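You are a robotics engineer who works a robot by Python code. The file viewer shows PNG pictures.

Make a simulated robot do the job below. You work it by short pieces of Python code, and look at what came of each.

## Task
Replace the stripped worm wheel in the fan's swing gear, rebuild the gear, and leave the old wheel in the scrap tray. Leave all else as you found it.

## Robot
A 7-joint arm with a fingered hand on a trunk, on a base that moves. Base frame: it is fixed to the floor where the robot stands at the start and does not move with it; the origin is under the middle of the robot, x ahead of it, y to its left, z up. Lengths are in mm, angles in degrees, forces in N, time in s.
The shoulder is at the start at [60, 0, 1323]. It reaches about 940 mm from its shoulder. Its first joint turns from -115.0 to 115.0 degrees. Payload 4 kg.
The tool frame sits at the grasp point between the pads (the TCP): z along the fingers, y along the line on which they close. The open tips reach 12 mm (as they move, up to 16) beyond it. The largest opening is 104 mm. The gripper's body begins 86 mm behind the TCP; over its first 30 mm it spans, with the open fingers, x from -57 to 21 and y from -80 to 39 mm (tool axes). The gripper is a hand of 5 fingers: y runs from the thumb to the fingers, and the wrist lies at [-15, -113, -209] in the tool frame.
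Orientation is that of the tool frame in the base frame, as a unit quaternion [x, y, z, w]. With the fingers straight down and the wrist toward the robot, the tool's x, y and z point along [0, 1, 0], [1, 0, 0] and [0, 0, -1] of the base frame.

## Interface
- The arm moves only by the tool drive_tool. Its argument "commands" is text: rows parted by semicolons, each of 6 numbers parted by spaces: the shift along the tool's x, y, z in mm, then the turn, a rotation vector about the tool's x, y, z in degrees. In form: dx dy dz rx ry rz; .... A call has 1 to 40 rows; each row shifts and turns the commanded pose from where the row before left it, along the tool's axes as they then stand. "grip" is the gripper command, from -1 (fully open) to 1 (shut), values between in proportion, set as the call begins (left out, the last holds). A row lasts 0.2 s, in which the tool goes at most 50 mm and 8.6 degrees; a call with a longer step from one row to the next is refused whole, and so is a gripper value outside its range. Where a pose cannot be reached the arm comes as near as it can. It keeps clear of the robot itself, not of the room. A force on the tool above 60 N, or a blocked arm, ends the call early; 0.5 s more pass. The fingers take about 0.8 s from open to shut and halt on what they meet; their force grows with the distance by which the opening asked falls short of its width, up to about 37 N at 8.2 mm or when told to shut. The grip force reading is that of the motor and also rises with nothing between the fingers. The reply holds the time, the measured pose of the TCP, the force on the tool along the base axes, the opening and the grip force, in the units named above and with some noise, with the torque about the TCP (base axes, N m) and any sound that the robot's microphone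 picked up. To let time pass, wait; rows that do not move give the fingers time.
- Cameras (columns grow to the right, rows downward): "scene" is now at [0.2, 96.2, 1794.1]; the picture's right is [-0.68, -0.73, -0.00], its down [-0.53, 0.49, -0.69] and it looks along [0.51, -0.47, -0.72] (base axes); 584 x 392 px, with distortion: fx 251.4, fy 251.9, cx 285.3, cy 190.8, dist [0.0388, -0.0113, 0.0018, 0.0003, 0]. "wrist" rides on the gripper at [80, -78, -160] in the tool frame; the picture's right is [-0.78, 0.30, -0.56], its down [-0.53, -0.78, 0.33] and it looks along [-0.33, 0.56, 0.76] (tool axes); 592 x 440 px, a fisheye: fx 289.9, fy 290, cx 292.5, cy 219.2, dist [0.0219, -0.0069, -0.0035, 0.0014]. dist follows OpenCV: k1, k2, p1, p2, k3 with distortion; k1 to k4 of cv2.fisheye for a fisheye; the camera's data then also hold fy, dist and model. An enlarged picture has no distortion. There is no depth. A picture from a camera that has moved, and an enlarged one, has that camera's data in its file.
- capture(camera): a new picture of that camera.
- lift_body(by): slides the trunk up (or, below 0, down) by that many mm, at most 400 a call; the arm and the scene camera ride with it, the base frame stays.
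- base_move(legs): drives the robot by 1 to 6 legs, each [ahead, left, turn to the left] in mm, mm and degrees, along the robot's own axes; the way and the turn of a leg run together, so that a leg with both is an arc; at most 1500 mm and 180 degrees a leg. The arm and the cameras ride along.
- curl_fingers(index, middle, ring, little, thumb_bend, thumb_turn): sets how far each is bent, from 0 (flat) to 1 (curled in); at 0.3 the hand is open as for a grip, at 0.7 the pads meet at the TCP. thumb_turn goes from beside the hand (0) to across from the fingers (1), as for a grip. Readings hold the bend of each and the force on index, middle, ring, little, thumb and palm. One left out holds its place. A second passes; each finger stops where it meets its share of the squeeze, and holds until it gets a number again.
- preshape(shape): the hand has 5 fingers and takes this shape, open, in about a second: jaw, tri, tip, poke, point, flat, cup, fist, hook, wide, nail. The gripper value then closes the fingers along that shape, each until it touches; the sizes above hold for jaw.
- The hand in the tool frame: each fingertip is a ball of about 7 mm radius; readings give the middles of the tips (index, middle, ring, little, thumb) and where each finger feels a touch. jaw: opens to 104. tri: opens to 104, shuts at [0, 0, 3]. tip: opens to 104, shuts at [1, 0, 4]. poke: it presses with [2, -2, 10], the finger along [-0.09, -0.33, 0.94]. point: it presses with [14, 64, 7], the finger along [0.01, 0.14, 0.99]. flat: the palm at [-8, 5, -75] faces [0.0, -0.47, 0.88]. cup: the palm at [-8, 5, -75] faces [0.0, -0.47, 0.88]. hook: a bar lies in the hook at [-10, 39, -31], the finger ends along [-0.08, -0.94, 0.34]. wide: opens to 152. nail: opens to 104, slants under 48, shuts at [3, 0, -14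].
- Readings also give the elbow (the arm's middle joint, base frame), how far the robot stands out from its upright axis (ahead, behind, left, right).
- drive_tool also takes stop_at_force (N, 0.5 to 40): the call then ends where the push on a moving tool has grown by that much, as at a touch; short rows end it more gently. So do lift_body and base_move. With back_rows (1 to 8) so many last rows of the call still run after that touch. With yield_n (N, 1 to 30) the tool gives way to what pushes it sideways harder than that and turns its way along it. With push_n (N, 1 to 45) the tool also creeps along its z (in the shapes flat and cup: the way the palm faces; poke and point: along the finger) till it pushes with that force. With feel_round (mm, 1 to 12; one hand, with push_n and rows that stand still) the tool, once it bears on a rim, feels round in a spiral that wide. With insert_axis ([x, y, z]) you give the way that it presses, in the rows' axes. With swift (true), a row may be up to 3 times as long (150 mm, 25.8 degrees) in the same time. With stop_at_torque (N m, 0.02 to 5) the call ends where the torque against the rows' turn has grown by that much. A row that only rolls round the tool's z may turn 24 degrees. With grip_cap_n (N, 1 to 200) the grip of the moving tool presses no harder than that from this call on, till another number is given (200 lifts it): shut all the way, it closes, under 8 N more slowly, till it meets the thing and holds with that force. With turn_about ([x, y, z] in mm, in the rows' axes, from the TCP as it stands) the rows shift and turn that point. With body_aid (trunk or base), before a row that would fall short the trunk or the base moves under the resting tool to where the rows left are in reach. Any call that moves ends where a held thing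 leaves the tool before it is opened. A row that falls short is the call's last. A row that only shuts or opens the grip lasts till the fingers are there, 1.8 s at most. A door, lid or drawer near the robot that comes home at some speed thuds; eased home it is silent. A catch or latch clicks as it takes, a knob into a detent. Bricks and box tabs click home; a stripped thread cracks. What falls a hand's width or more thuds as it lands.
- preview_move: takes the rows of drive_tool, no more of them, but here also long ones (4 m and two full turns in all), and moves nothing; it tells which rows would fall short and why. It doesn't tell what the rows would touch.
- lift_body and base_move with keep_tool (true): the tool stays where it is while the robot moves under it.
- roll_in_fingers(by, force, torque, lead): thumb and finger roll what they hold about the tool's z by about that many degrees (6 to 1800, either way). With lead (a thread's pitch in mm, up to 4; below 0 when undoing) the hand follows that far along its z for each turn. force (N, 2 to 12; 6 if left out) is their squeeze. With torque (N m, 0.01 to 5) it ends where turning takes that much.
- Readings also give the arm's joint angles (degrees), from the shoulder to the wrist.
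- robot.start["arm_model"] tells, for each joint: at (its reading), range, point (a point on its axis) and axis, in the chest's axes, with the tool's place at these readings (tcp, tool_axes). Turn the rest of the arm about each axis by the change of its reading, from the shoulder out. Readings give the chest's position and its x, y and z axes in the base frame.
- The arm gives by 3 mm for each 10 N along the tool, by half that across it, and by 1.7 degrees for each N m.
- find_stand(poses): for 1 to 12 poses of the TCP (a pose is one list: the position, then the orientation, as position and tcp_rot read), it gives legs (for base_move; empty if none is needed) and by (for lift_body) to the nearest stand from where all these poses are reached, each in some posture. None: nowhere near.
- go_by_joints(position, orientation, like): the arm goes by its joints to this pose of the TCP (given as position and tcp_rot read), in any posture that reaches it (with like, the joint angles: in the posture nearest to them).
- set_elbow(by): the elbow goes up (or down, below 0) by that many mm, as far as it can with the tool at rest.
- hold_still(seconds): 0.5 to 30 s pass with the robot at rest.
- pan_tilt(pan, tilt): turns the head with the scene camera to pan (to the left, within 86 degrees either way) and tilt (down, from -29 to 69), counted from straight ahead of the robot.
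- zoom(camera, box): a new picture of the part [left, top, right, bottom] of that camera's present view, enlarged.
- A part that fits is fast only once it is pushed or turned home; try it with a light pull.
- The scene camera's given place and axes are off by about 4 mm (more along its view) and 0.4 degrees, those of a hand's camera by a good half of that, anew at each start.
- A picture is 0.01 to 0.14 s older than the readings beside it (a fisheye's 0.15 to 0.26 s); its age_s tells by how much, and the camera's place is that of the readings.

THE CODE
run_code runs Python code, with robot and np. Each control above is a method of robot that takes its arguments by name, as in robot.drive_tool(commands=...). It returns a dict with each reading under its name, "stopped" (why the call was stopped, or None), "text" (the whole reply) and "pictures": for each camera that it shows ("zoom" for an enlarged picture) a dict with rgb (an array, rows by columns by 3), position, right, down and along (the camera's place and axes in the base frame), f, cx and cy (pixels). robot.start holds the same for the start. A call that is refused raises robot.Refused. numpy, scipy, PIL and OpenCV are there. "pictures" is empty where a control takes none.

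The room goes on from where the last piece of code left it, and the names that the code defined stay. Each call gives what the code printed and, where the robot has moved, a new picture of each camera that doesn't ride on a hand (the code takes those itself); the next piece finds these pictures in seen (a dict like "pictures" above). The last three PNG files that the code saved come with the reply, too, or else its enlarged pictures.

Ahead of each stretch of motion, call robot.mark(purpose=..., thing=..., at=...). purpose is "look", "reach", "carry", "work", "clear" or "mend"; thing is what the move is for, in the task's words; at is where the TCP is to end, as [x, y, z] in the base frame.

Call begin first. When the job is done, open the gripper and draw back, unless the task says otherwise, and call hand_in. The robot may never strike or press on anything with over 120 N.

Request:
begin()

```text
The code runs in /workdir/runs/start0.
t: 0.0
position: [245.9, -372.1, 1105.0]
tcp_rot: [0.707, 0.707, 0.001, 0.0]
contact_force: [0.2, 0.1, -0.8]
wrist_torque: [0.01, -0.03, -0.01]
width: 103.7
gripper_force: 0.1
shape: jaw
bend: [0.3, 0.3, 0.3, 0.3, 0.3, 0.97]
finger forces: [0.0, 0.1, 0.0, 0.0, 0.0, 0.1]
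fingertips: [[6.4, 57.9, 3.0], [-11.2, 58.9, 4.3], [-28.2, 58.8, -0.4], [-42.4, 57.0, -18.6], [-0.9, -59.0, 2.0]]
joint angles: [88.8, 35.7, 11.5, 111.8, 52.6, 38.4, -123.6]
elbow: [61.0, -204.3, 1607.3]
trunk travel left (down, up): [-903.0, 87.0]
robot x, y, heading: [-3.3, -0.3, 0.1]
stands out: [322.0, 276.0, 276.0, 446.0]
chest position: [-0.0, -0.3, 1322.8]
chest axes: [[1.0, 0.0, -0.0002], [0.0, 1.0, 0.0008], [0.0002, -0.0008, 1.0]]
head pan, tilt: [-42.7, 46.1]
at 0 s; pictures: scene
```

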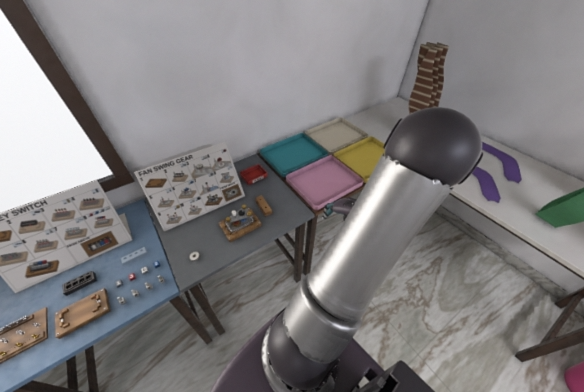

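```python
import json
print({k:(v if k not in('pictures',) else list(v.keys())) for k,v in robot.start.items() if k!='text'})
from PIL import Image
def save(p,name):
    Image.fromarray(p['rgb']).save(name)
r=robot.zoom(camera='scene',box=[130,135,250,235]); save(r['pictures']['zoom'],'a.png')
print({k:v for k,v in r['pictures']['zoom'].items() if k!='rgb'}, r['pictures']['zoom']['rgb'].shape)
r=robot.zoom(camera='scene',box=[180,160,290,270]); save(r['pictures']['zoom'],'b.png')
r=robot.capture(camera='wrist'); save(r['pictures']['wrist'],'c.png')
```

```text
{'stopped': None, 't': 0.0, 'position': [245.9, -372.1, 1105.0], 'tcp_rot': [0.707, 0.707, 0.001, 0.0], 'contact_force': [0.2, 0.1, -0.8], 'wrist_torque': [0.01, -0.03, -0.01], 'width': 103.7, 'gripper_force': 0.1, 'shape': 'jaw', 'bend': [0.3, 0.3, 0.3, 0.3, 0.3, 0.97], 'finger forces': [0.0, 0.1, 0.0, 0.0, 0.0, 0.1], 'fingertips': [[6.4, 57.9, 3.0], [-11.2, 58.9, 4.3], [-28.2, 58.8, -0.4], [-42.4, 57.0, -18.6], [-0.9, -59.0, 2.0]], 'joint angles': [88.8, 35.7, 11.5, 111.8, 52.6, 38.4, -123.6], 'elbow': [61.0, -204.3, 1607.3], 'trunk travel left (down, up)': [-903.0, 87.0], 'robot x, y, heading': [-3.3, -0.3, 0.1], 'stands out': [322.0, 276.0, 276.0, 446.0], 'chest position': [-0.0, -0.3, 1322.8], 'chest axes': [[1.0, 0.0, -0.0002], [0.0, 1.0, 0.0008], [0.0002, -0.0008, 1.0]], 'head pan, tilt': [-42.7, 46.1], 'pictures': ['scene', 'wrist'], 'arm_model': {'at': [88.84, 35.74, 11.51, 111.78, 52.59, 38.43, -123.62], 'range': [[-112.0, 112.0], [-18.0, 155.0], [-147.0, 147.0], [2.0, 152.0], [-164.0, 164.0], [-115.0, 115.0], [-172.0, 172.0]], 'point': [[59.7, 1.0, -99.9], [59.7, 1.1, 0.1], [60.9, -60.1, 85.4], [63.8, -203.1, 284.4], [85.7, -261.2, 191.2], [132.4, -384.6, -6.9], [174.5, -384.7, -62.8]], 'axis': [[0.0002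, -0.0008, -1.0], [0.9998, 0.0203, 0.0002], [0.0117, -0.5834, 0.8121], [0.9764, 0.1819, 0.1166], [0.196, -0.5187, -0.8322], [0.6653, -0.5531, 0.5014], [0.6013, -0.0011, -0.799]], 'slides': [False, False, False, False, False, False, False], 'tcp': [245.7, -369.9, -216.2], 'tool_axes': [[0.0001, 1.0, -0.0013], [1.0, -0.0001, -0.0006], [-0.0006, -0.0013, -1.0]]}}
{'position': array([2.0000e-01, 9.6200e+01, 1.7941e+03]), 'right': array([-6.781e-01, -7.350e-01, -5.000e-04]), 'down': array([-0.5301,  0.4895, -0.6923]), 'along': array([ 0.5091, -0.4692, -0.7216]), 'f': 988.4, 'cx': 662.8, 'cy': 218.4, 'age_s': 0.046} (391, 584, 3)
at 0 s; pictures: a.png, b.png, c.png
```

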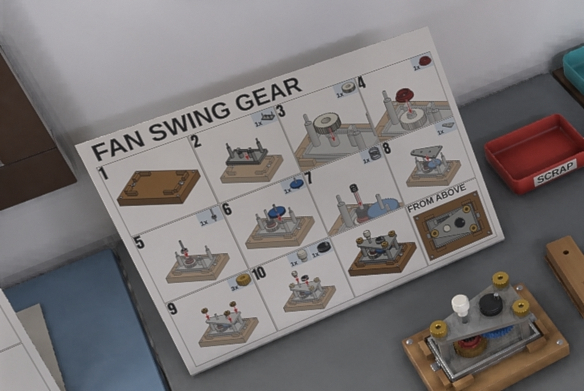

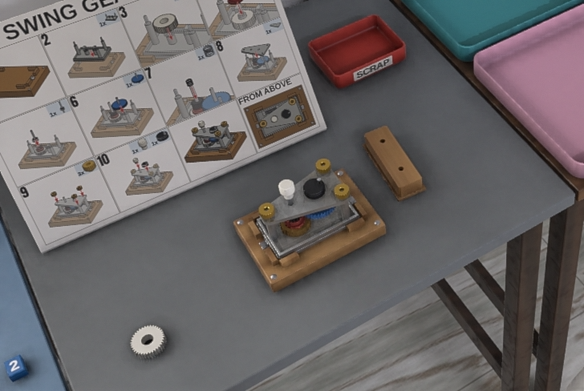

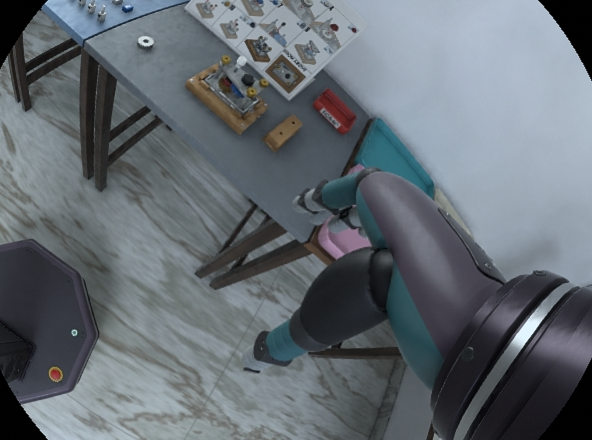

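```python
def Z(cam,box,name,up=2):
    r=robot.zoom(camera=cam,box=box); p=r['pictures']['zoom']
    im=Image.fromarray(p['rgb']); im=im.resize((im.width*up,im.height*up),Image.LANCZOS); im.save(name); return p
Z('scene',[135,155,195,195],'a.png')
Z('scene',[180,140,240,180],'b.png')
Z('scene',[150,185,215,230],'c.png')
```

```text
at 0 s; pictures: a.png, b.png, c.png
```

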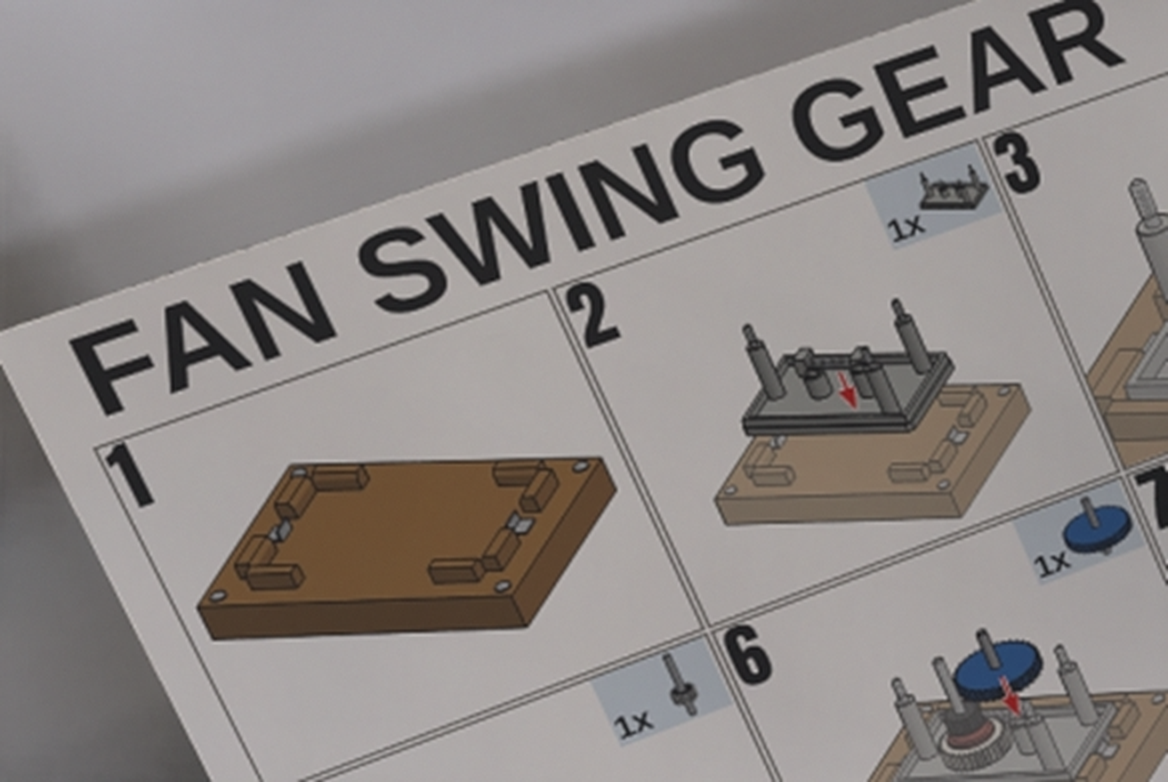

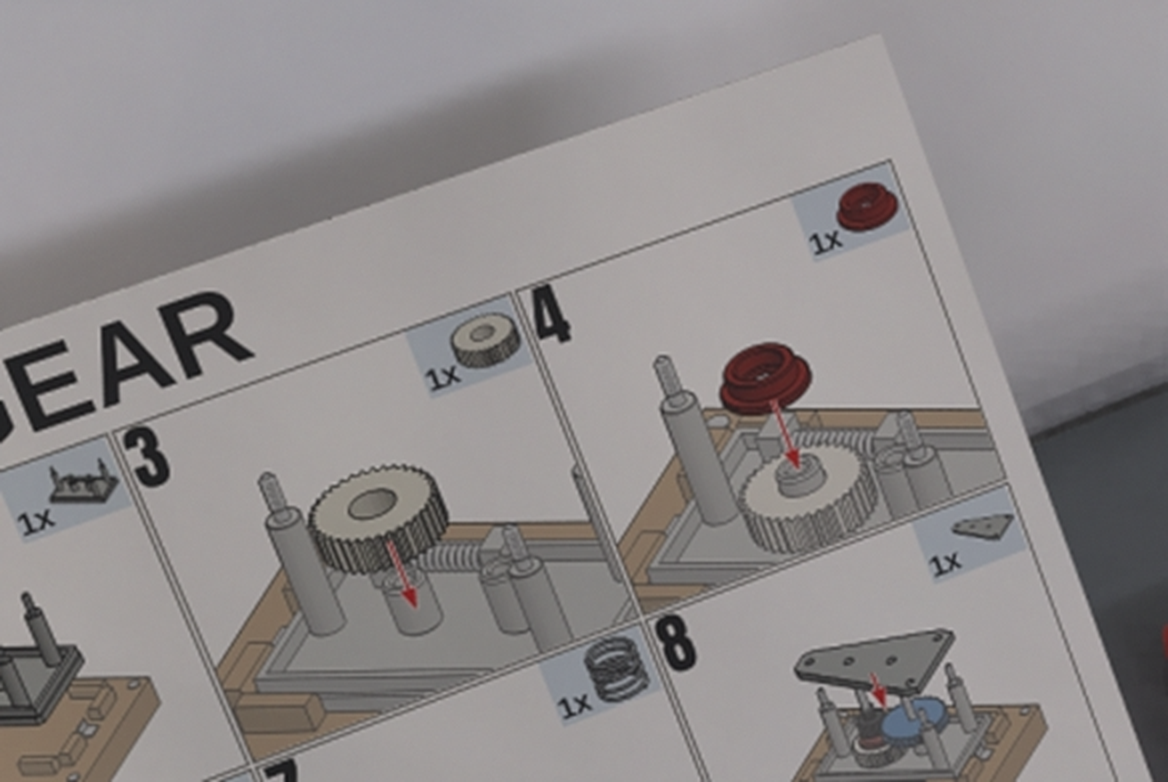

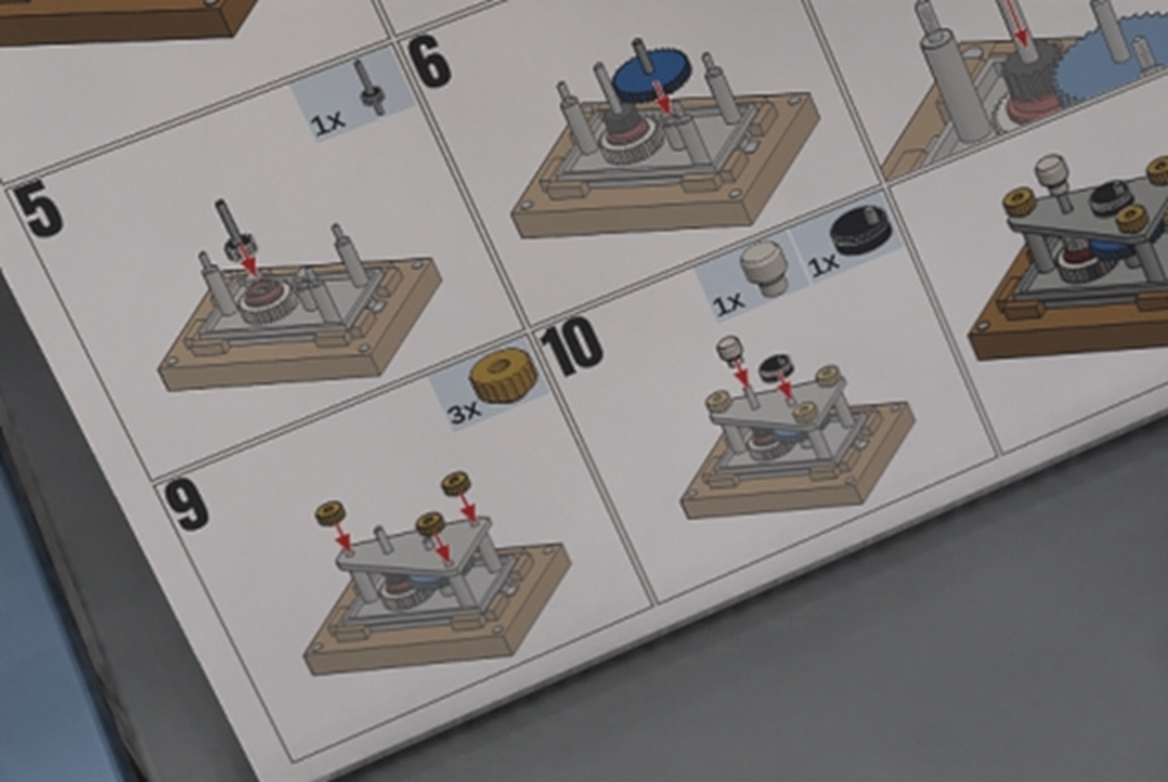

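```python
Z('scene',[210,195,276,245],'a.png')
Z('wrist',[180,45,310,155],'b.png')
Z('wrist',[180,0,380,110],'c.png')
```

```text
at 0 s; pictures: a.png, b.png, c.png
```

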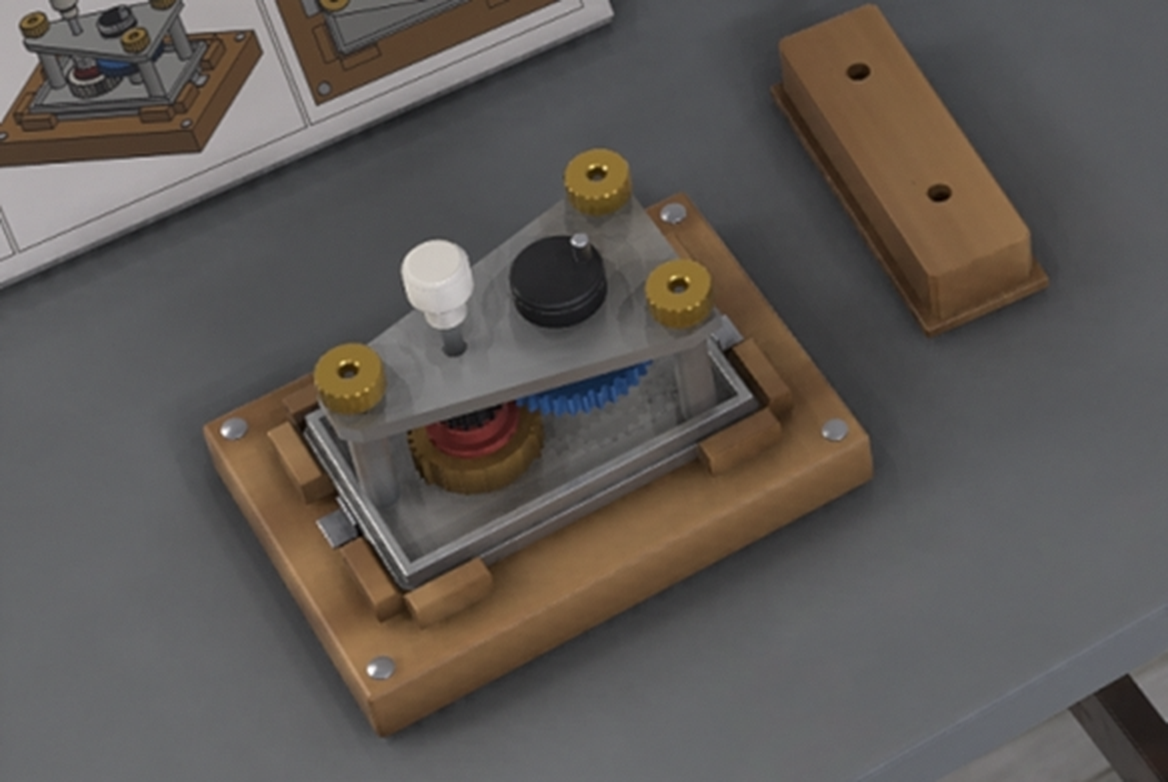

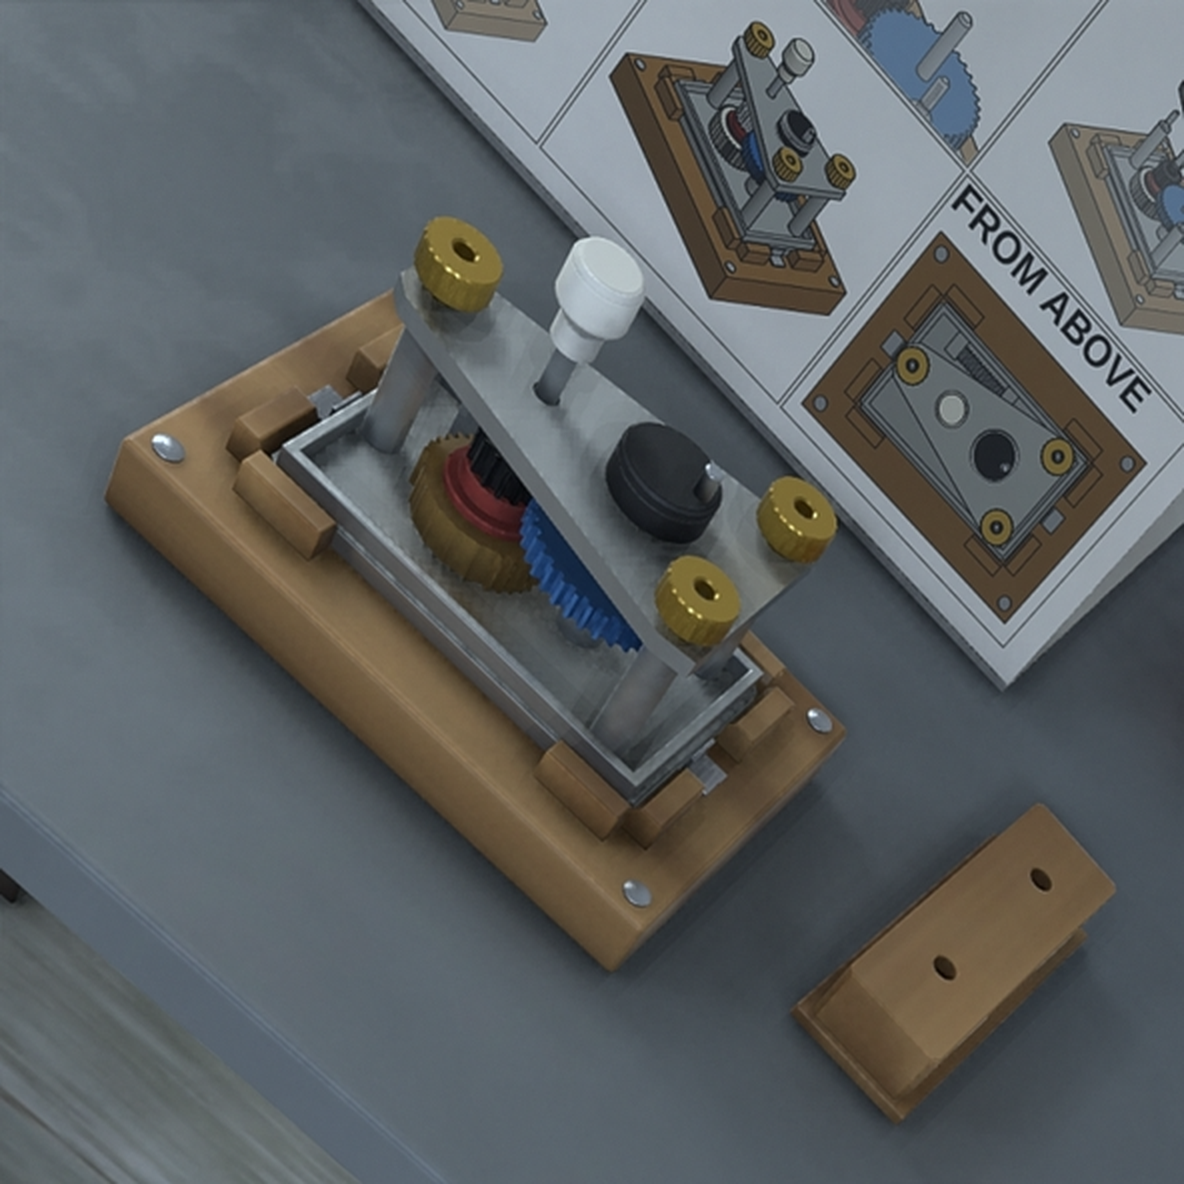

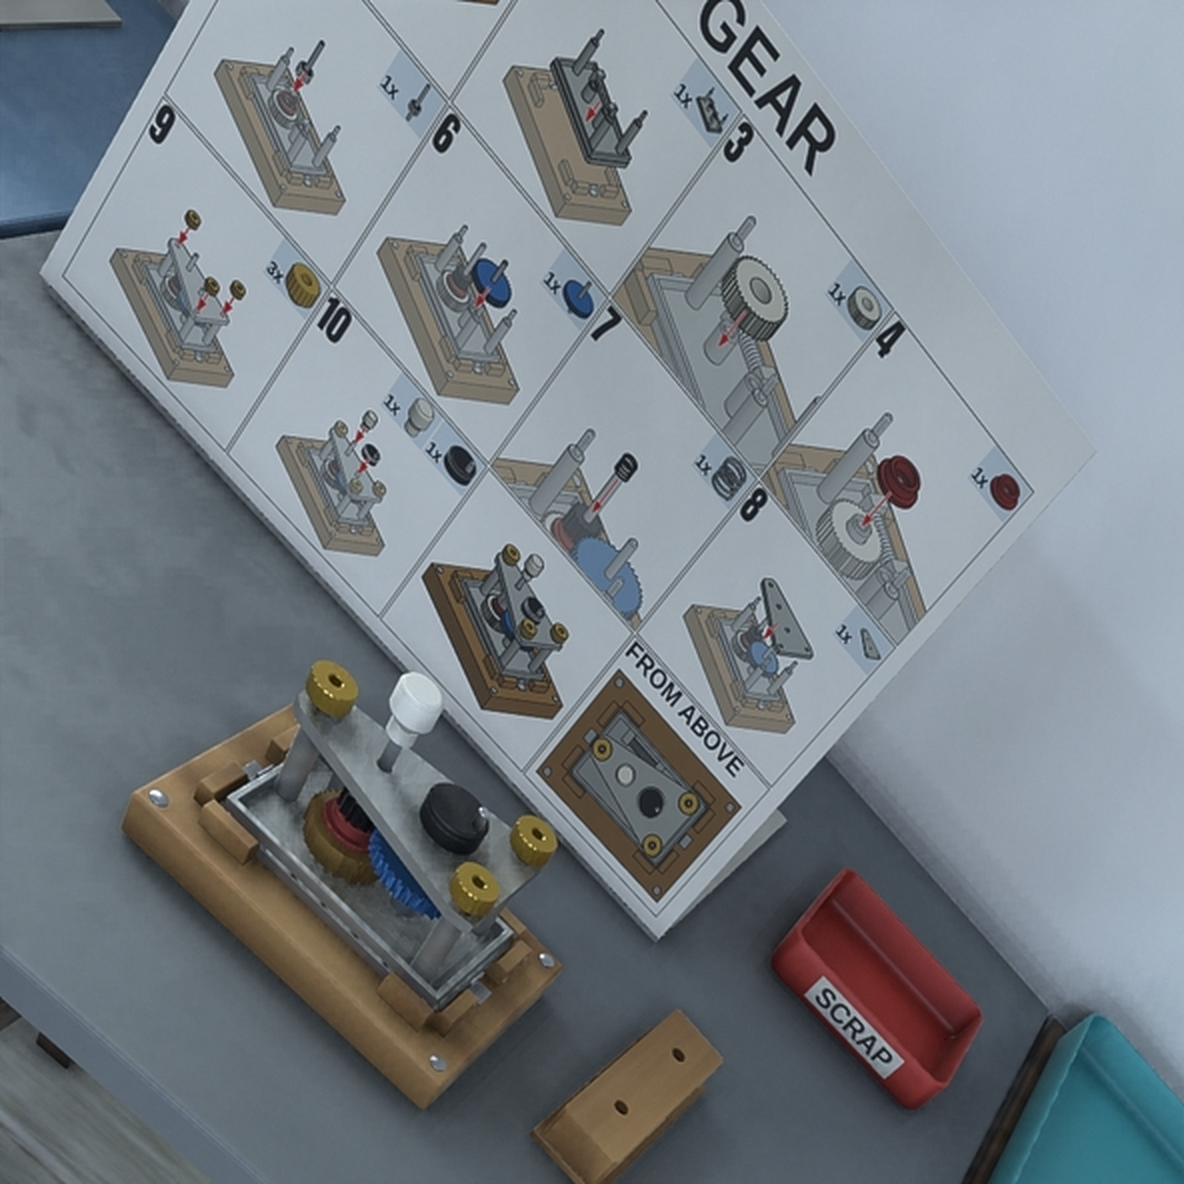

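```python
Z('scene',[185,160,245,200],'a.png')
Z('scene',[195,178,255,218],'b.png')
Z('wrist',[250,10,350,105],'c.png')
```

```text
at 0 s; pictures: a.png, b.png, c.png
```

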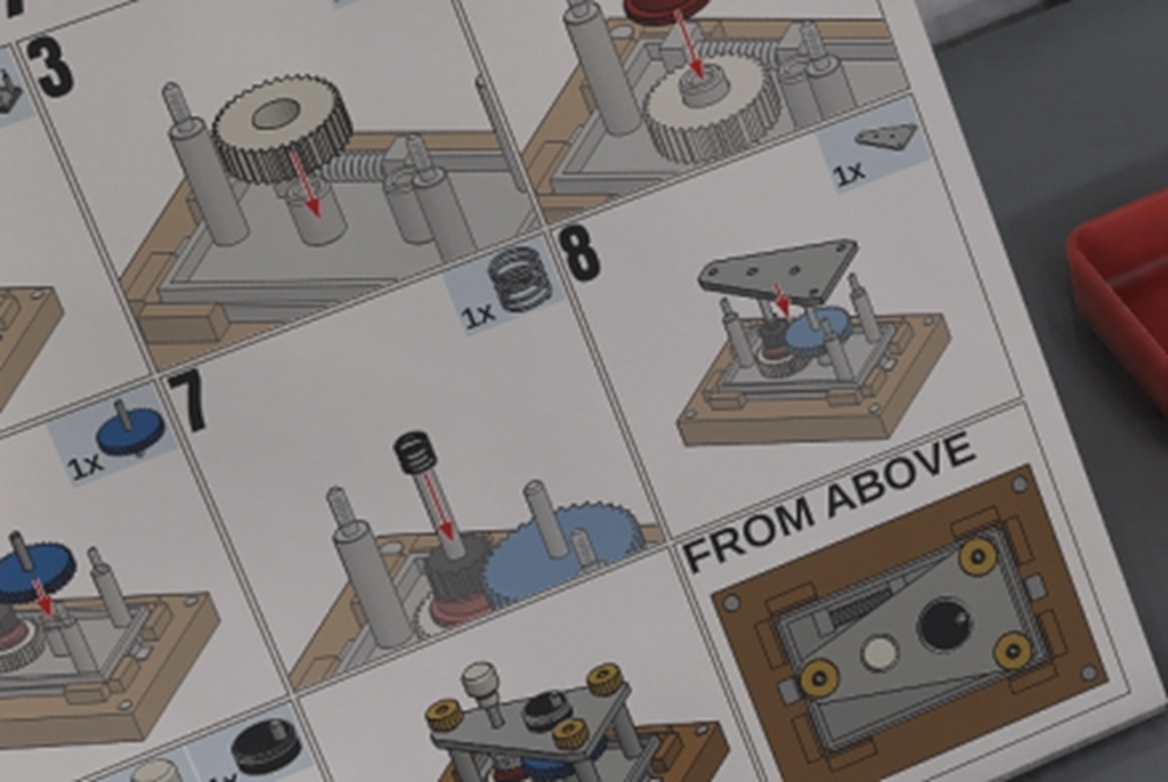

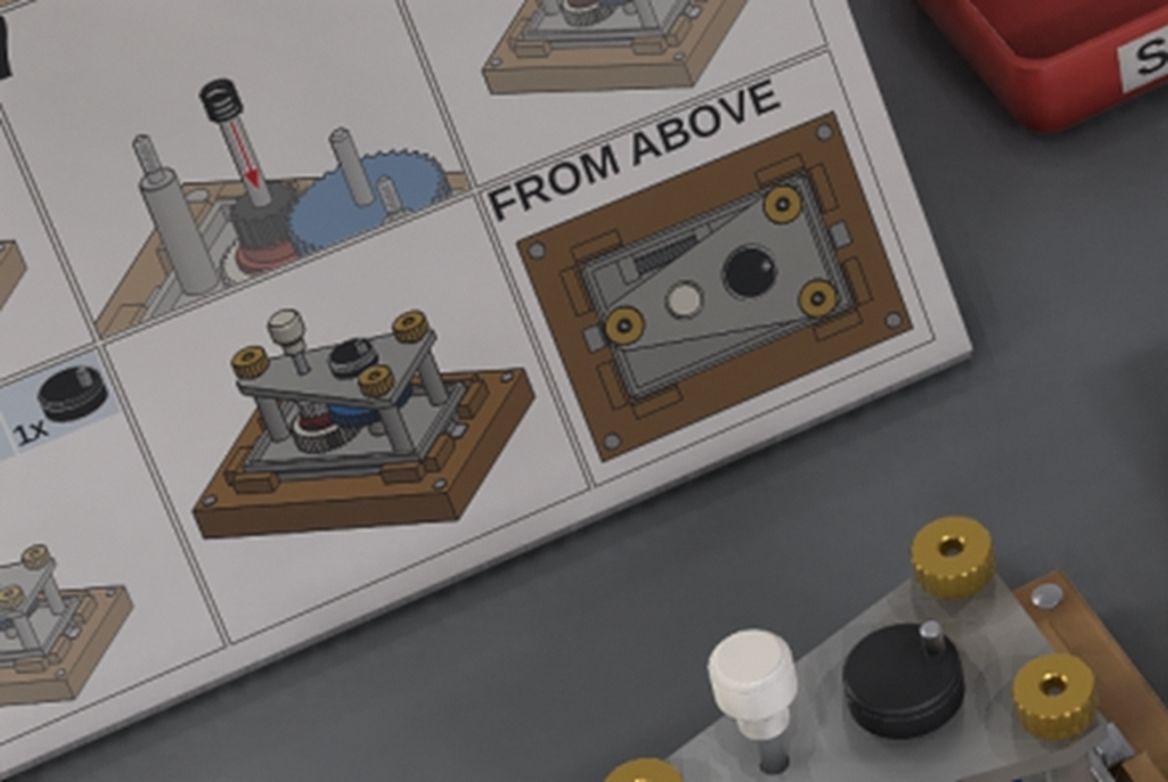

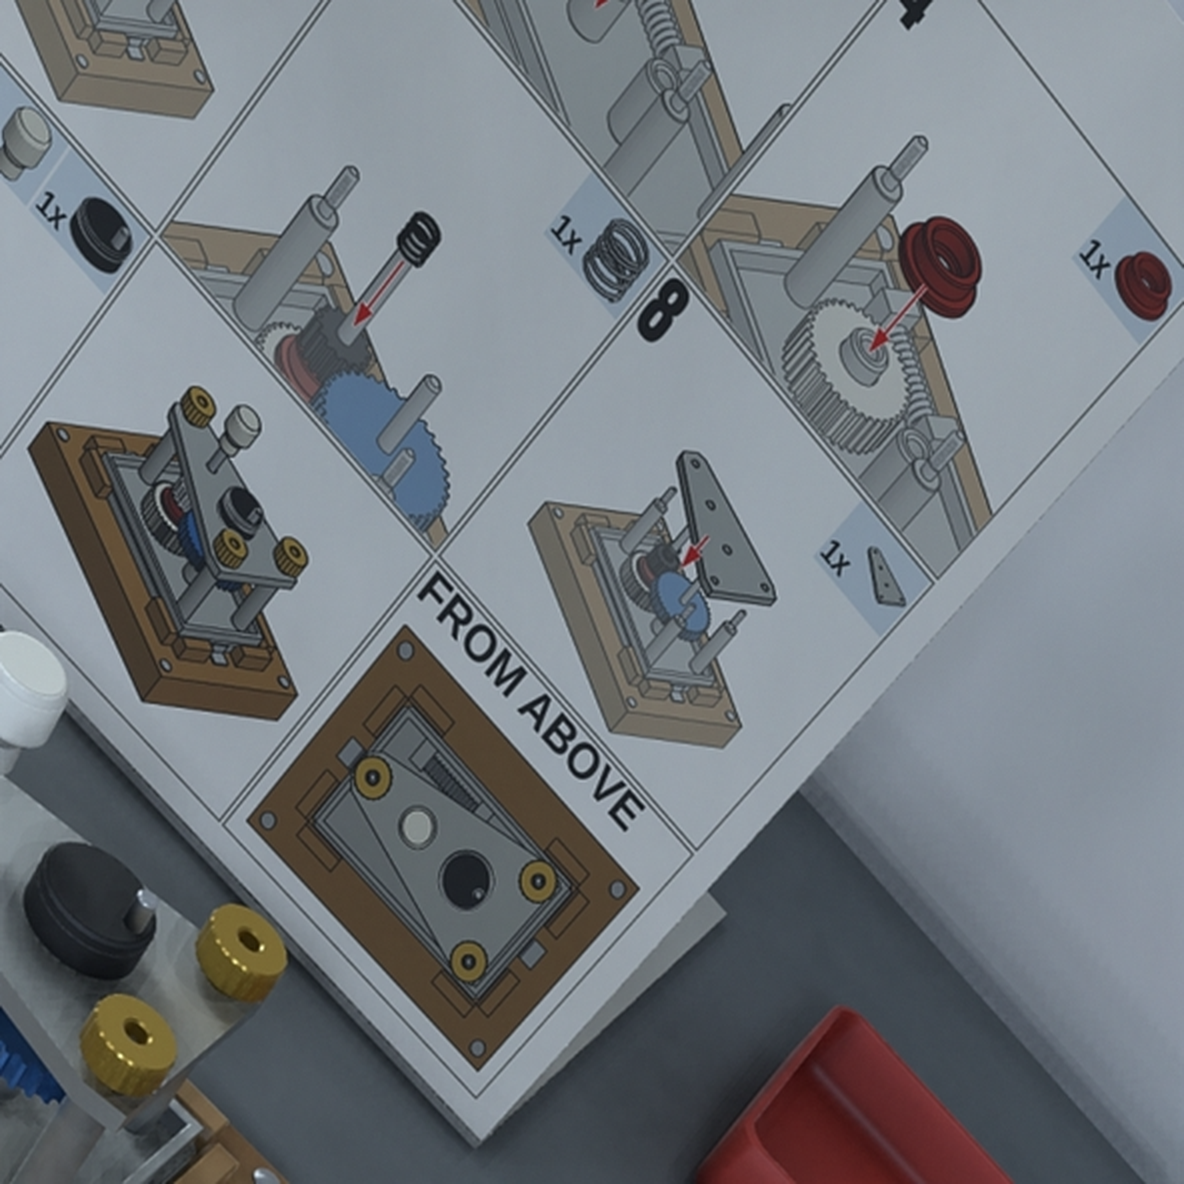

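```python
from scipy.spatial.transform import Rotation as Rot
import cv2
np.set_printoptions(precision=2,suppress=True,linewidth=150)
def ray(p,u,v,up=2):
    u=(u+0.5)/up-0.5; v=(v+0.5)/up-0.5
    d=np.array(p['along'])+np.array(p['right'])*(u-p['cx'])/p['f']+np.array(p['down'])*(v-p['cy'])/p['f']
    return np.array(p['position'],float), d/np.linalg.norm(d)
def tri(rays):
    A=np.zeros((3,3));b=np.zeros(3)
    for o,d in rays:
        M=np.eye(3)-np.outer(d,d);A+=M;b+=M@o
    x=np.linalg.solve(A,b)
    return x,[round(float(np.linalg.norm(np.cross(x-o,d))),2) for o,d in rays]
def onz(r,z):
    o,d=r; return o+d*(z-o[2])/d[2]
def proj(p,X,up=2):
    q=np.array(X,float)-p['position']; z=q@p['along']
    return np.array([(p['cx']+p['f']*(q@p['right'])/z+0.5)*up-0.5,(p['cy']+p['f']*(q@p['down'])/z+0.5)*up-0.5])
S0=Z('scene',[210,195,276,245],'a.png')
W0=Z('wrist',[180,45,310,155],'b.png')
for p in (S0,W0): print({k:v for k,v in p.items() if k!='rgb'})
pts={'nutA':((348,370),(464,249)),'nutB':((678,285),(705,589)),'nutC':((597,172),(805,508)),'knob':((436,263),(605,266)),'pin':((580,240),(712,468)),
'scr1':((380,667),(167,447)),'scr2':((834,429),(637,892)),'scr3':((673,212),(820,719)),'h1':((939,192),(945,967)),'h2':((858,71),(1041,879)),'corner':((385,735),(107,497))}
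for k,(a,b) in pts.items(): print(k,*tri([ray(S0,*a),ray(W0,*b)]))
```

```text
{'position': array([   0.2,   96.2, 1794.1]), 'right': array([-0.68, -0.73, -0.  ]), 'down': array([-0.53,  0.49, -0.69]), 'along': array([ 0.51, -0.47, -0.72]), 'f': 1975.3, 'cx': 623.1, 'cy': -32.6, 'age_s': 0.046}
{'position': array([ 168.8, -290.6, 1266.7]), 'right': array([ 0.3 , -0.78,  0.56]), 'down': array([-0.78, -0.54, -0.33]), 'along': array([ 0.56, -0.33, -0.76]), 'f': 1109.8, 'cx': 516.0, 'cy': 820.4, 'age_s': 0.224}
nutA [ 681.75 -183.62  896.69] [0.85, 0.85]
nutB [ 643.09 -271.63  896.1 ] [0.77, 0.77]
nutC [ 693.21 -279.47  896.88] [0.61, 0.61]
knob [ 675.73 -214.38  923.51] [0.15, 0.15]
pin [ 669.43 -257.12  904.8 ] [0.61, 0.61]
scr1 [ 635.41 -150.56  830.79] [0.67, 0.67]
scr2 [ 612.79 -298.94  831.42] [0.64, 0.64]
scr3 [ 712.94 -314.07  832.77] [0.62, 0.62]
h1 [ 659.12 -378.84  837.08] [0.45, 0.45]
h2 [ 716.45 -392.18  837.15] [0.39, 0.39]
corner [ 627.8  -143.51  811.94] [0.96, 0.96]
at 0 s; pictures: a.png, b.png
```

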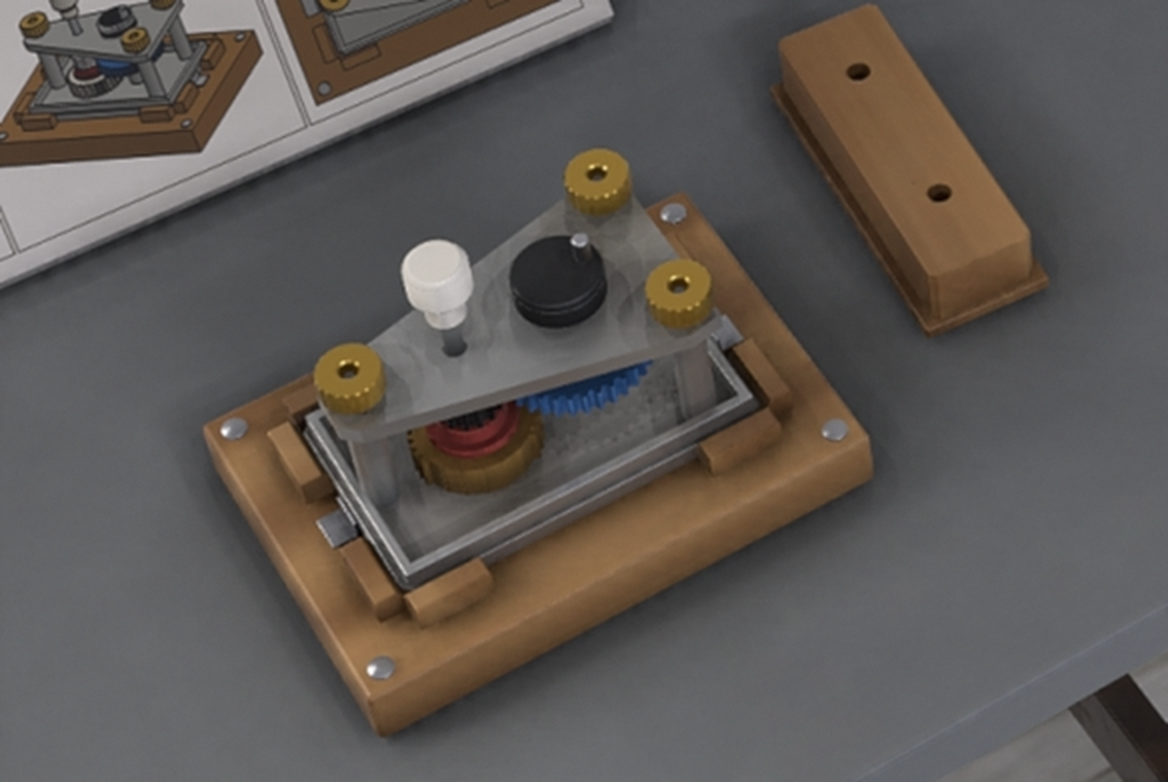

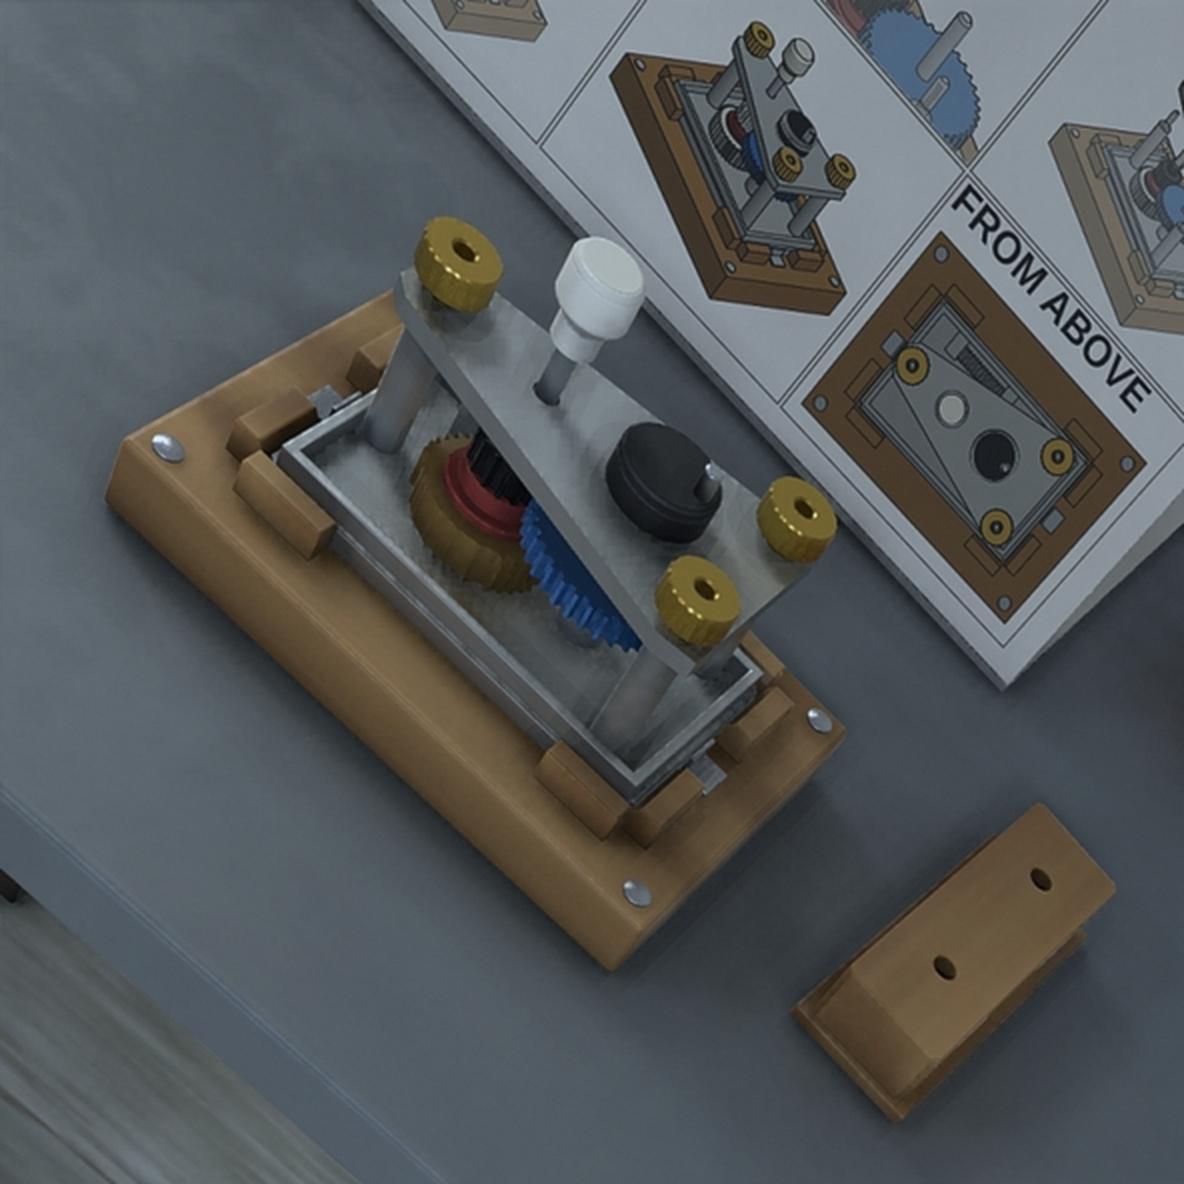

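```python
S1=Z('scene',[130,135,330,300],'a.png')
W1=Z('wrist',[60,0,380,260],'b.png')
S2=Z('scene',[175,240,215,270],'c.png')
```

```text
at 0 s; pictures: a.png, b.png, c.png
```

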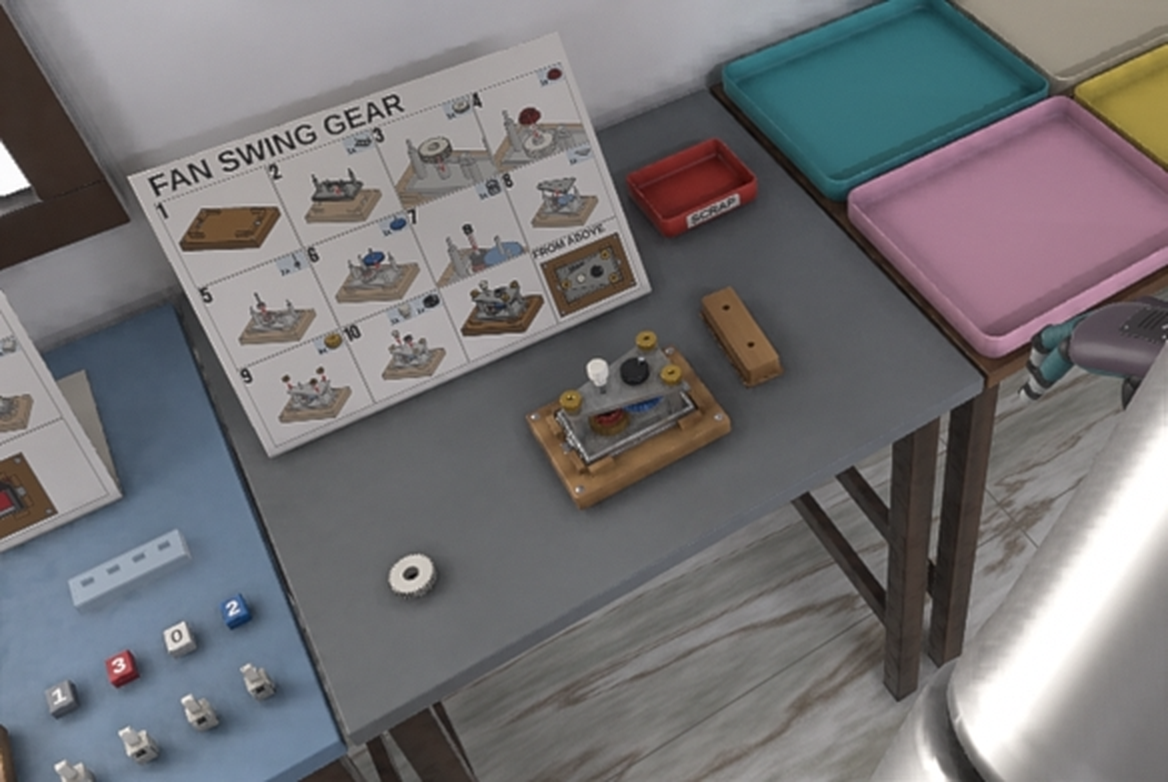

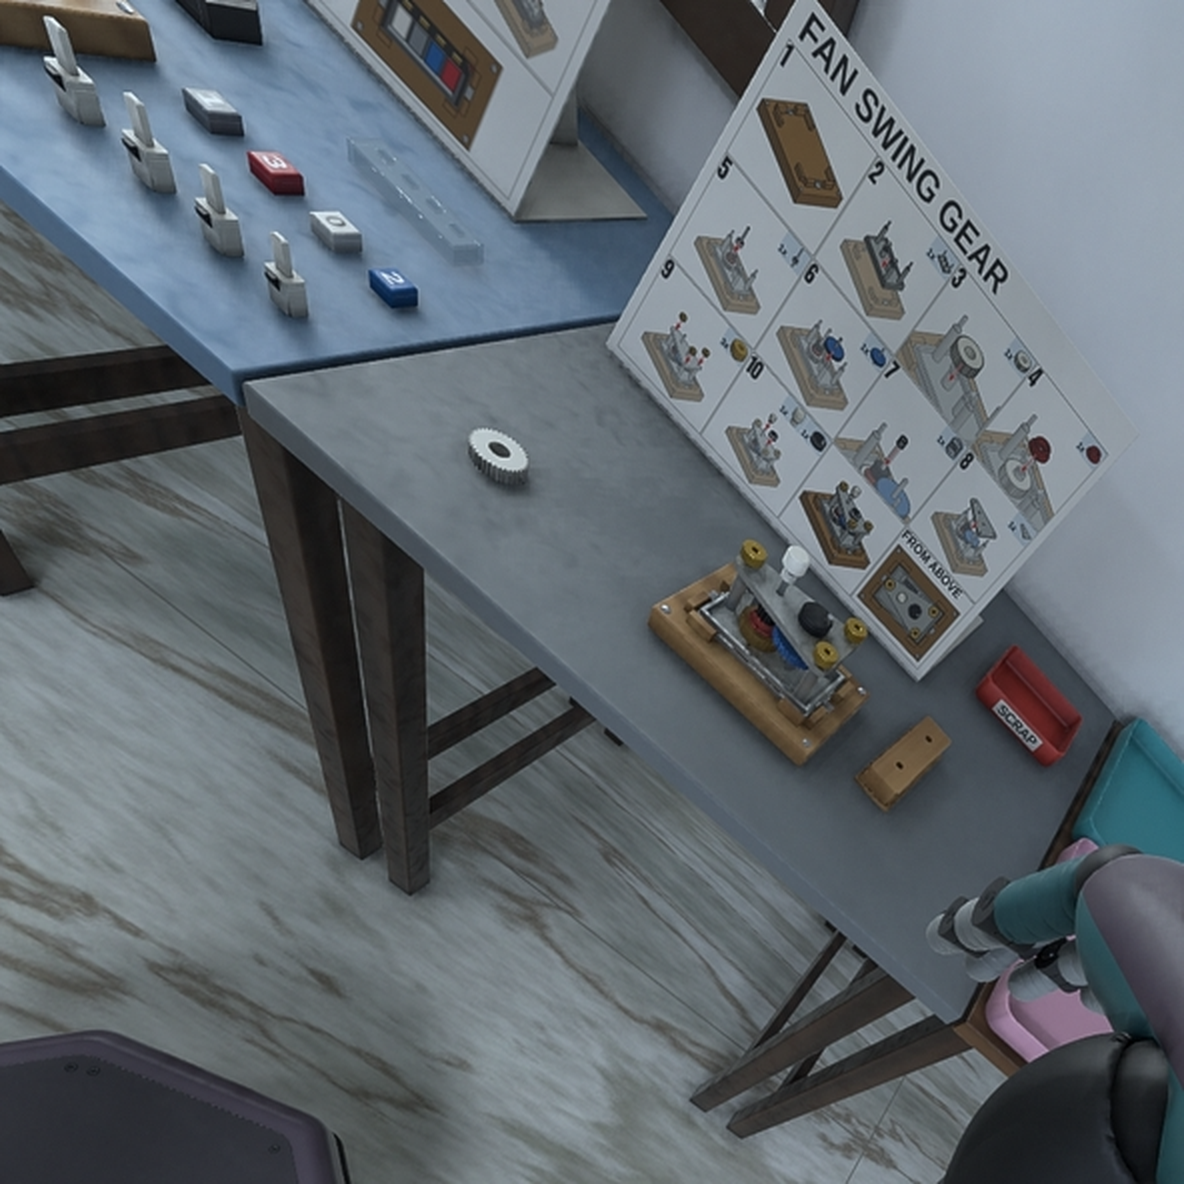

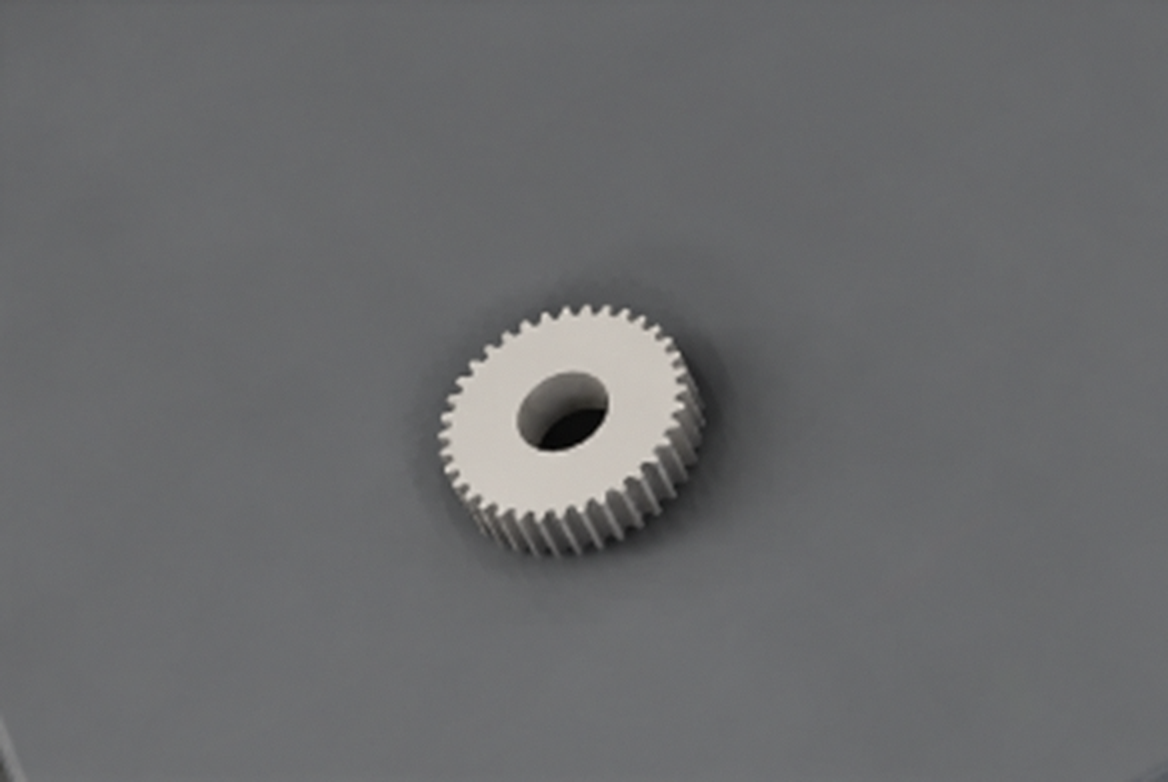

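```python
pts={'wheel':((412,573),(499,451)),'tFL':((346,736),(247,381)),'tFR':((983,378),(962,1010)),'tBR':((711,92),(1115,720)),'cardBL':((270,457),(608,347)),'cardBR':((651,291),(918,681)),'cardTR':((557,33),(1137,432)),
'trayFL':((663,217),(978,683)),'trayFR':((757,177),(1058,755))}
for k,(a,b) in pts.items(): print(k,*tri([ray(S1,*a),ray(W1,*b)]))
for uv in [(627,178),(717,139),(757,177),(663,217)]: print(onz(ray(S1,*uv),837))
for uv in [(440,440),(686,380),(562,410),(517,422),(609,398)]: print(onz(ray(S2,*uv),824))
def Rdown(yaw):
    # yaw=0: tool y along +x base
    return Rot.from_euler('z',yaw,degrees=True)*Rot.from_matrix(np.array([[0,1,0],[1,0,0],[0,0,-1]]).T)
for yaw in (-100,-55,-10,35,80):
    q=list(Rdown(yaw).as_quat())
    try:
        r=robot.find_stand(poses=[[680,-183,890]+q,[665,-10,820]+q,[830,-460,860]+q,[600,-380,820]+q,[675,-215,1000]+q])
        print(yaw,r['text'])
    except Exception as e: print(e)
```

```text
wheel [670.23   8.58 820.8 ] [0.04, 0.04]
tFL [583.68 121.37 805.77] [1.75, 1.75]
tFR [ 463.79 -520.8   841.77] [0.57, 0.57]
tBR [1039.63 -623.85  816.75] [1.42, 1.42]
cardBL [885.59  46.88 813.16] [1.07, 1.07]
cardBR [ 809.08 -358.34  814.71] [0.14, 0.14]
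cardTR [ 954.01 -382.68 1070.16] [0.35, 0.35]
trayFL [ 879.7  -425.15  823.57] [8.41, 8.41]
trayFR [ 849.33 -543.1   839.22] [4.39, 4.39]
[ 957.4  -435.53  837.  ]
[ 940.98 -558.4   837.  ]
[ 854.22 -549.85  837.  ]
[ 874.71 -426.77  837.  ]
[675.9   27.28 824.  ]
[658.49  -7.67 824.  ]
[667.34   9.99 824.  ]
[670.35  16.47 824.  ]
[664.1    3.25 824.  ]
-100 legs: [[300.0, -225.0, 0.0]]
by: 0.0
-55 legs: [[300.0, -75.0, 0.0]]
by: 0.0
-10 legs: [[225.0, -225.0, 0.0]]
by: 0.0
35 legs: [[300.0, -225.0, 0.0]]
by: 0.0
80 legs: [[300.0, -300.0, 0.0]]
by: -100.0
at 0 s; pictures: scene
```

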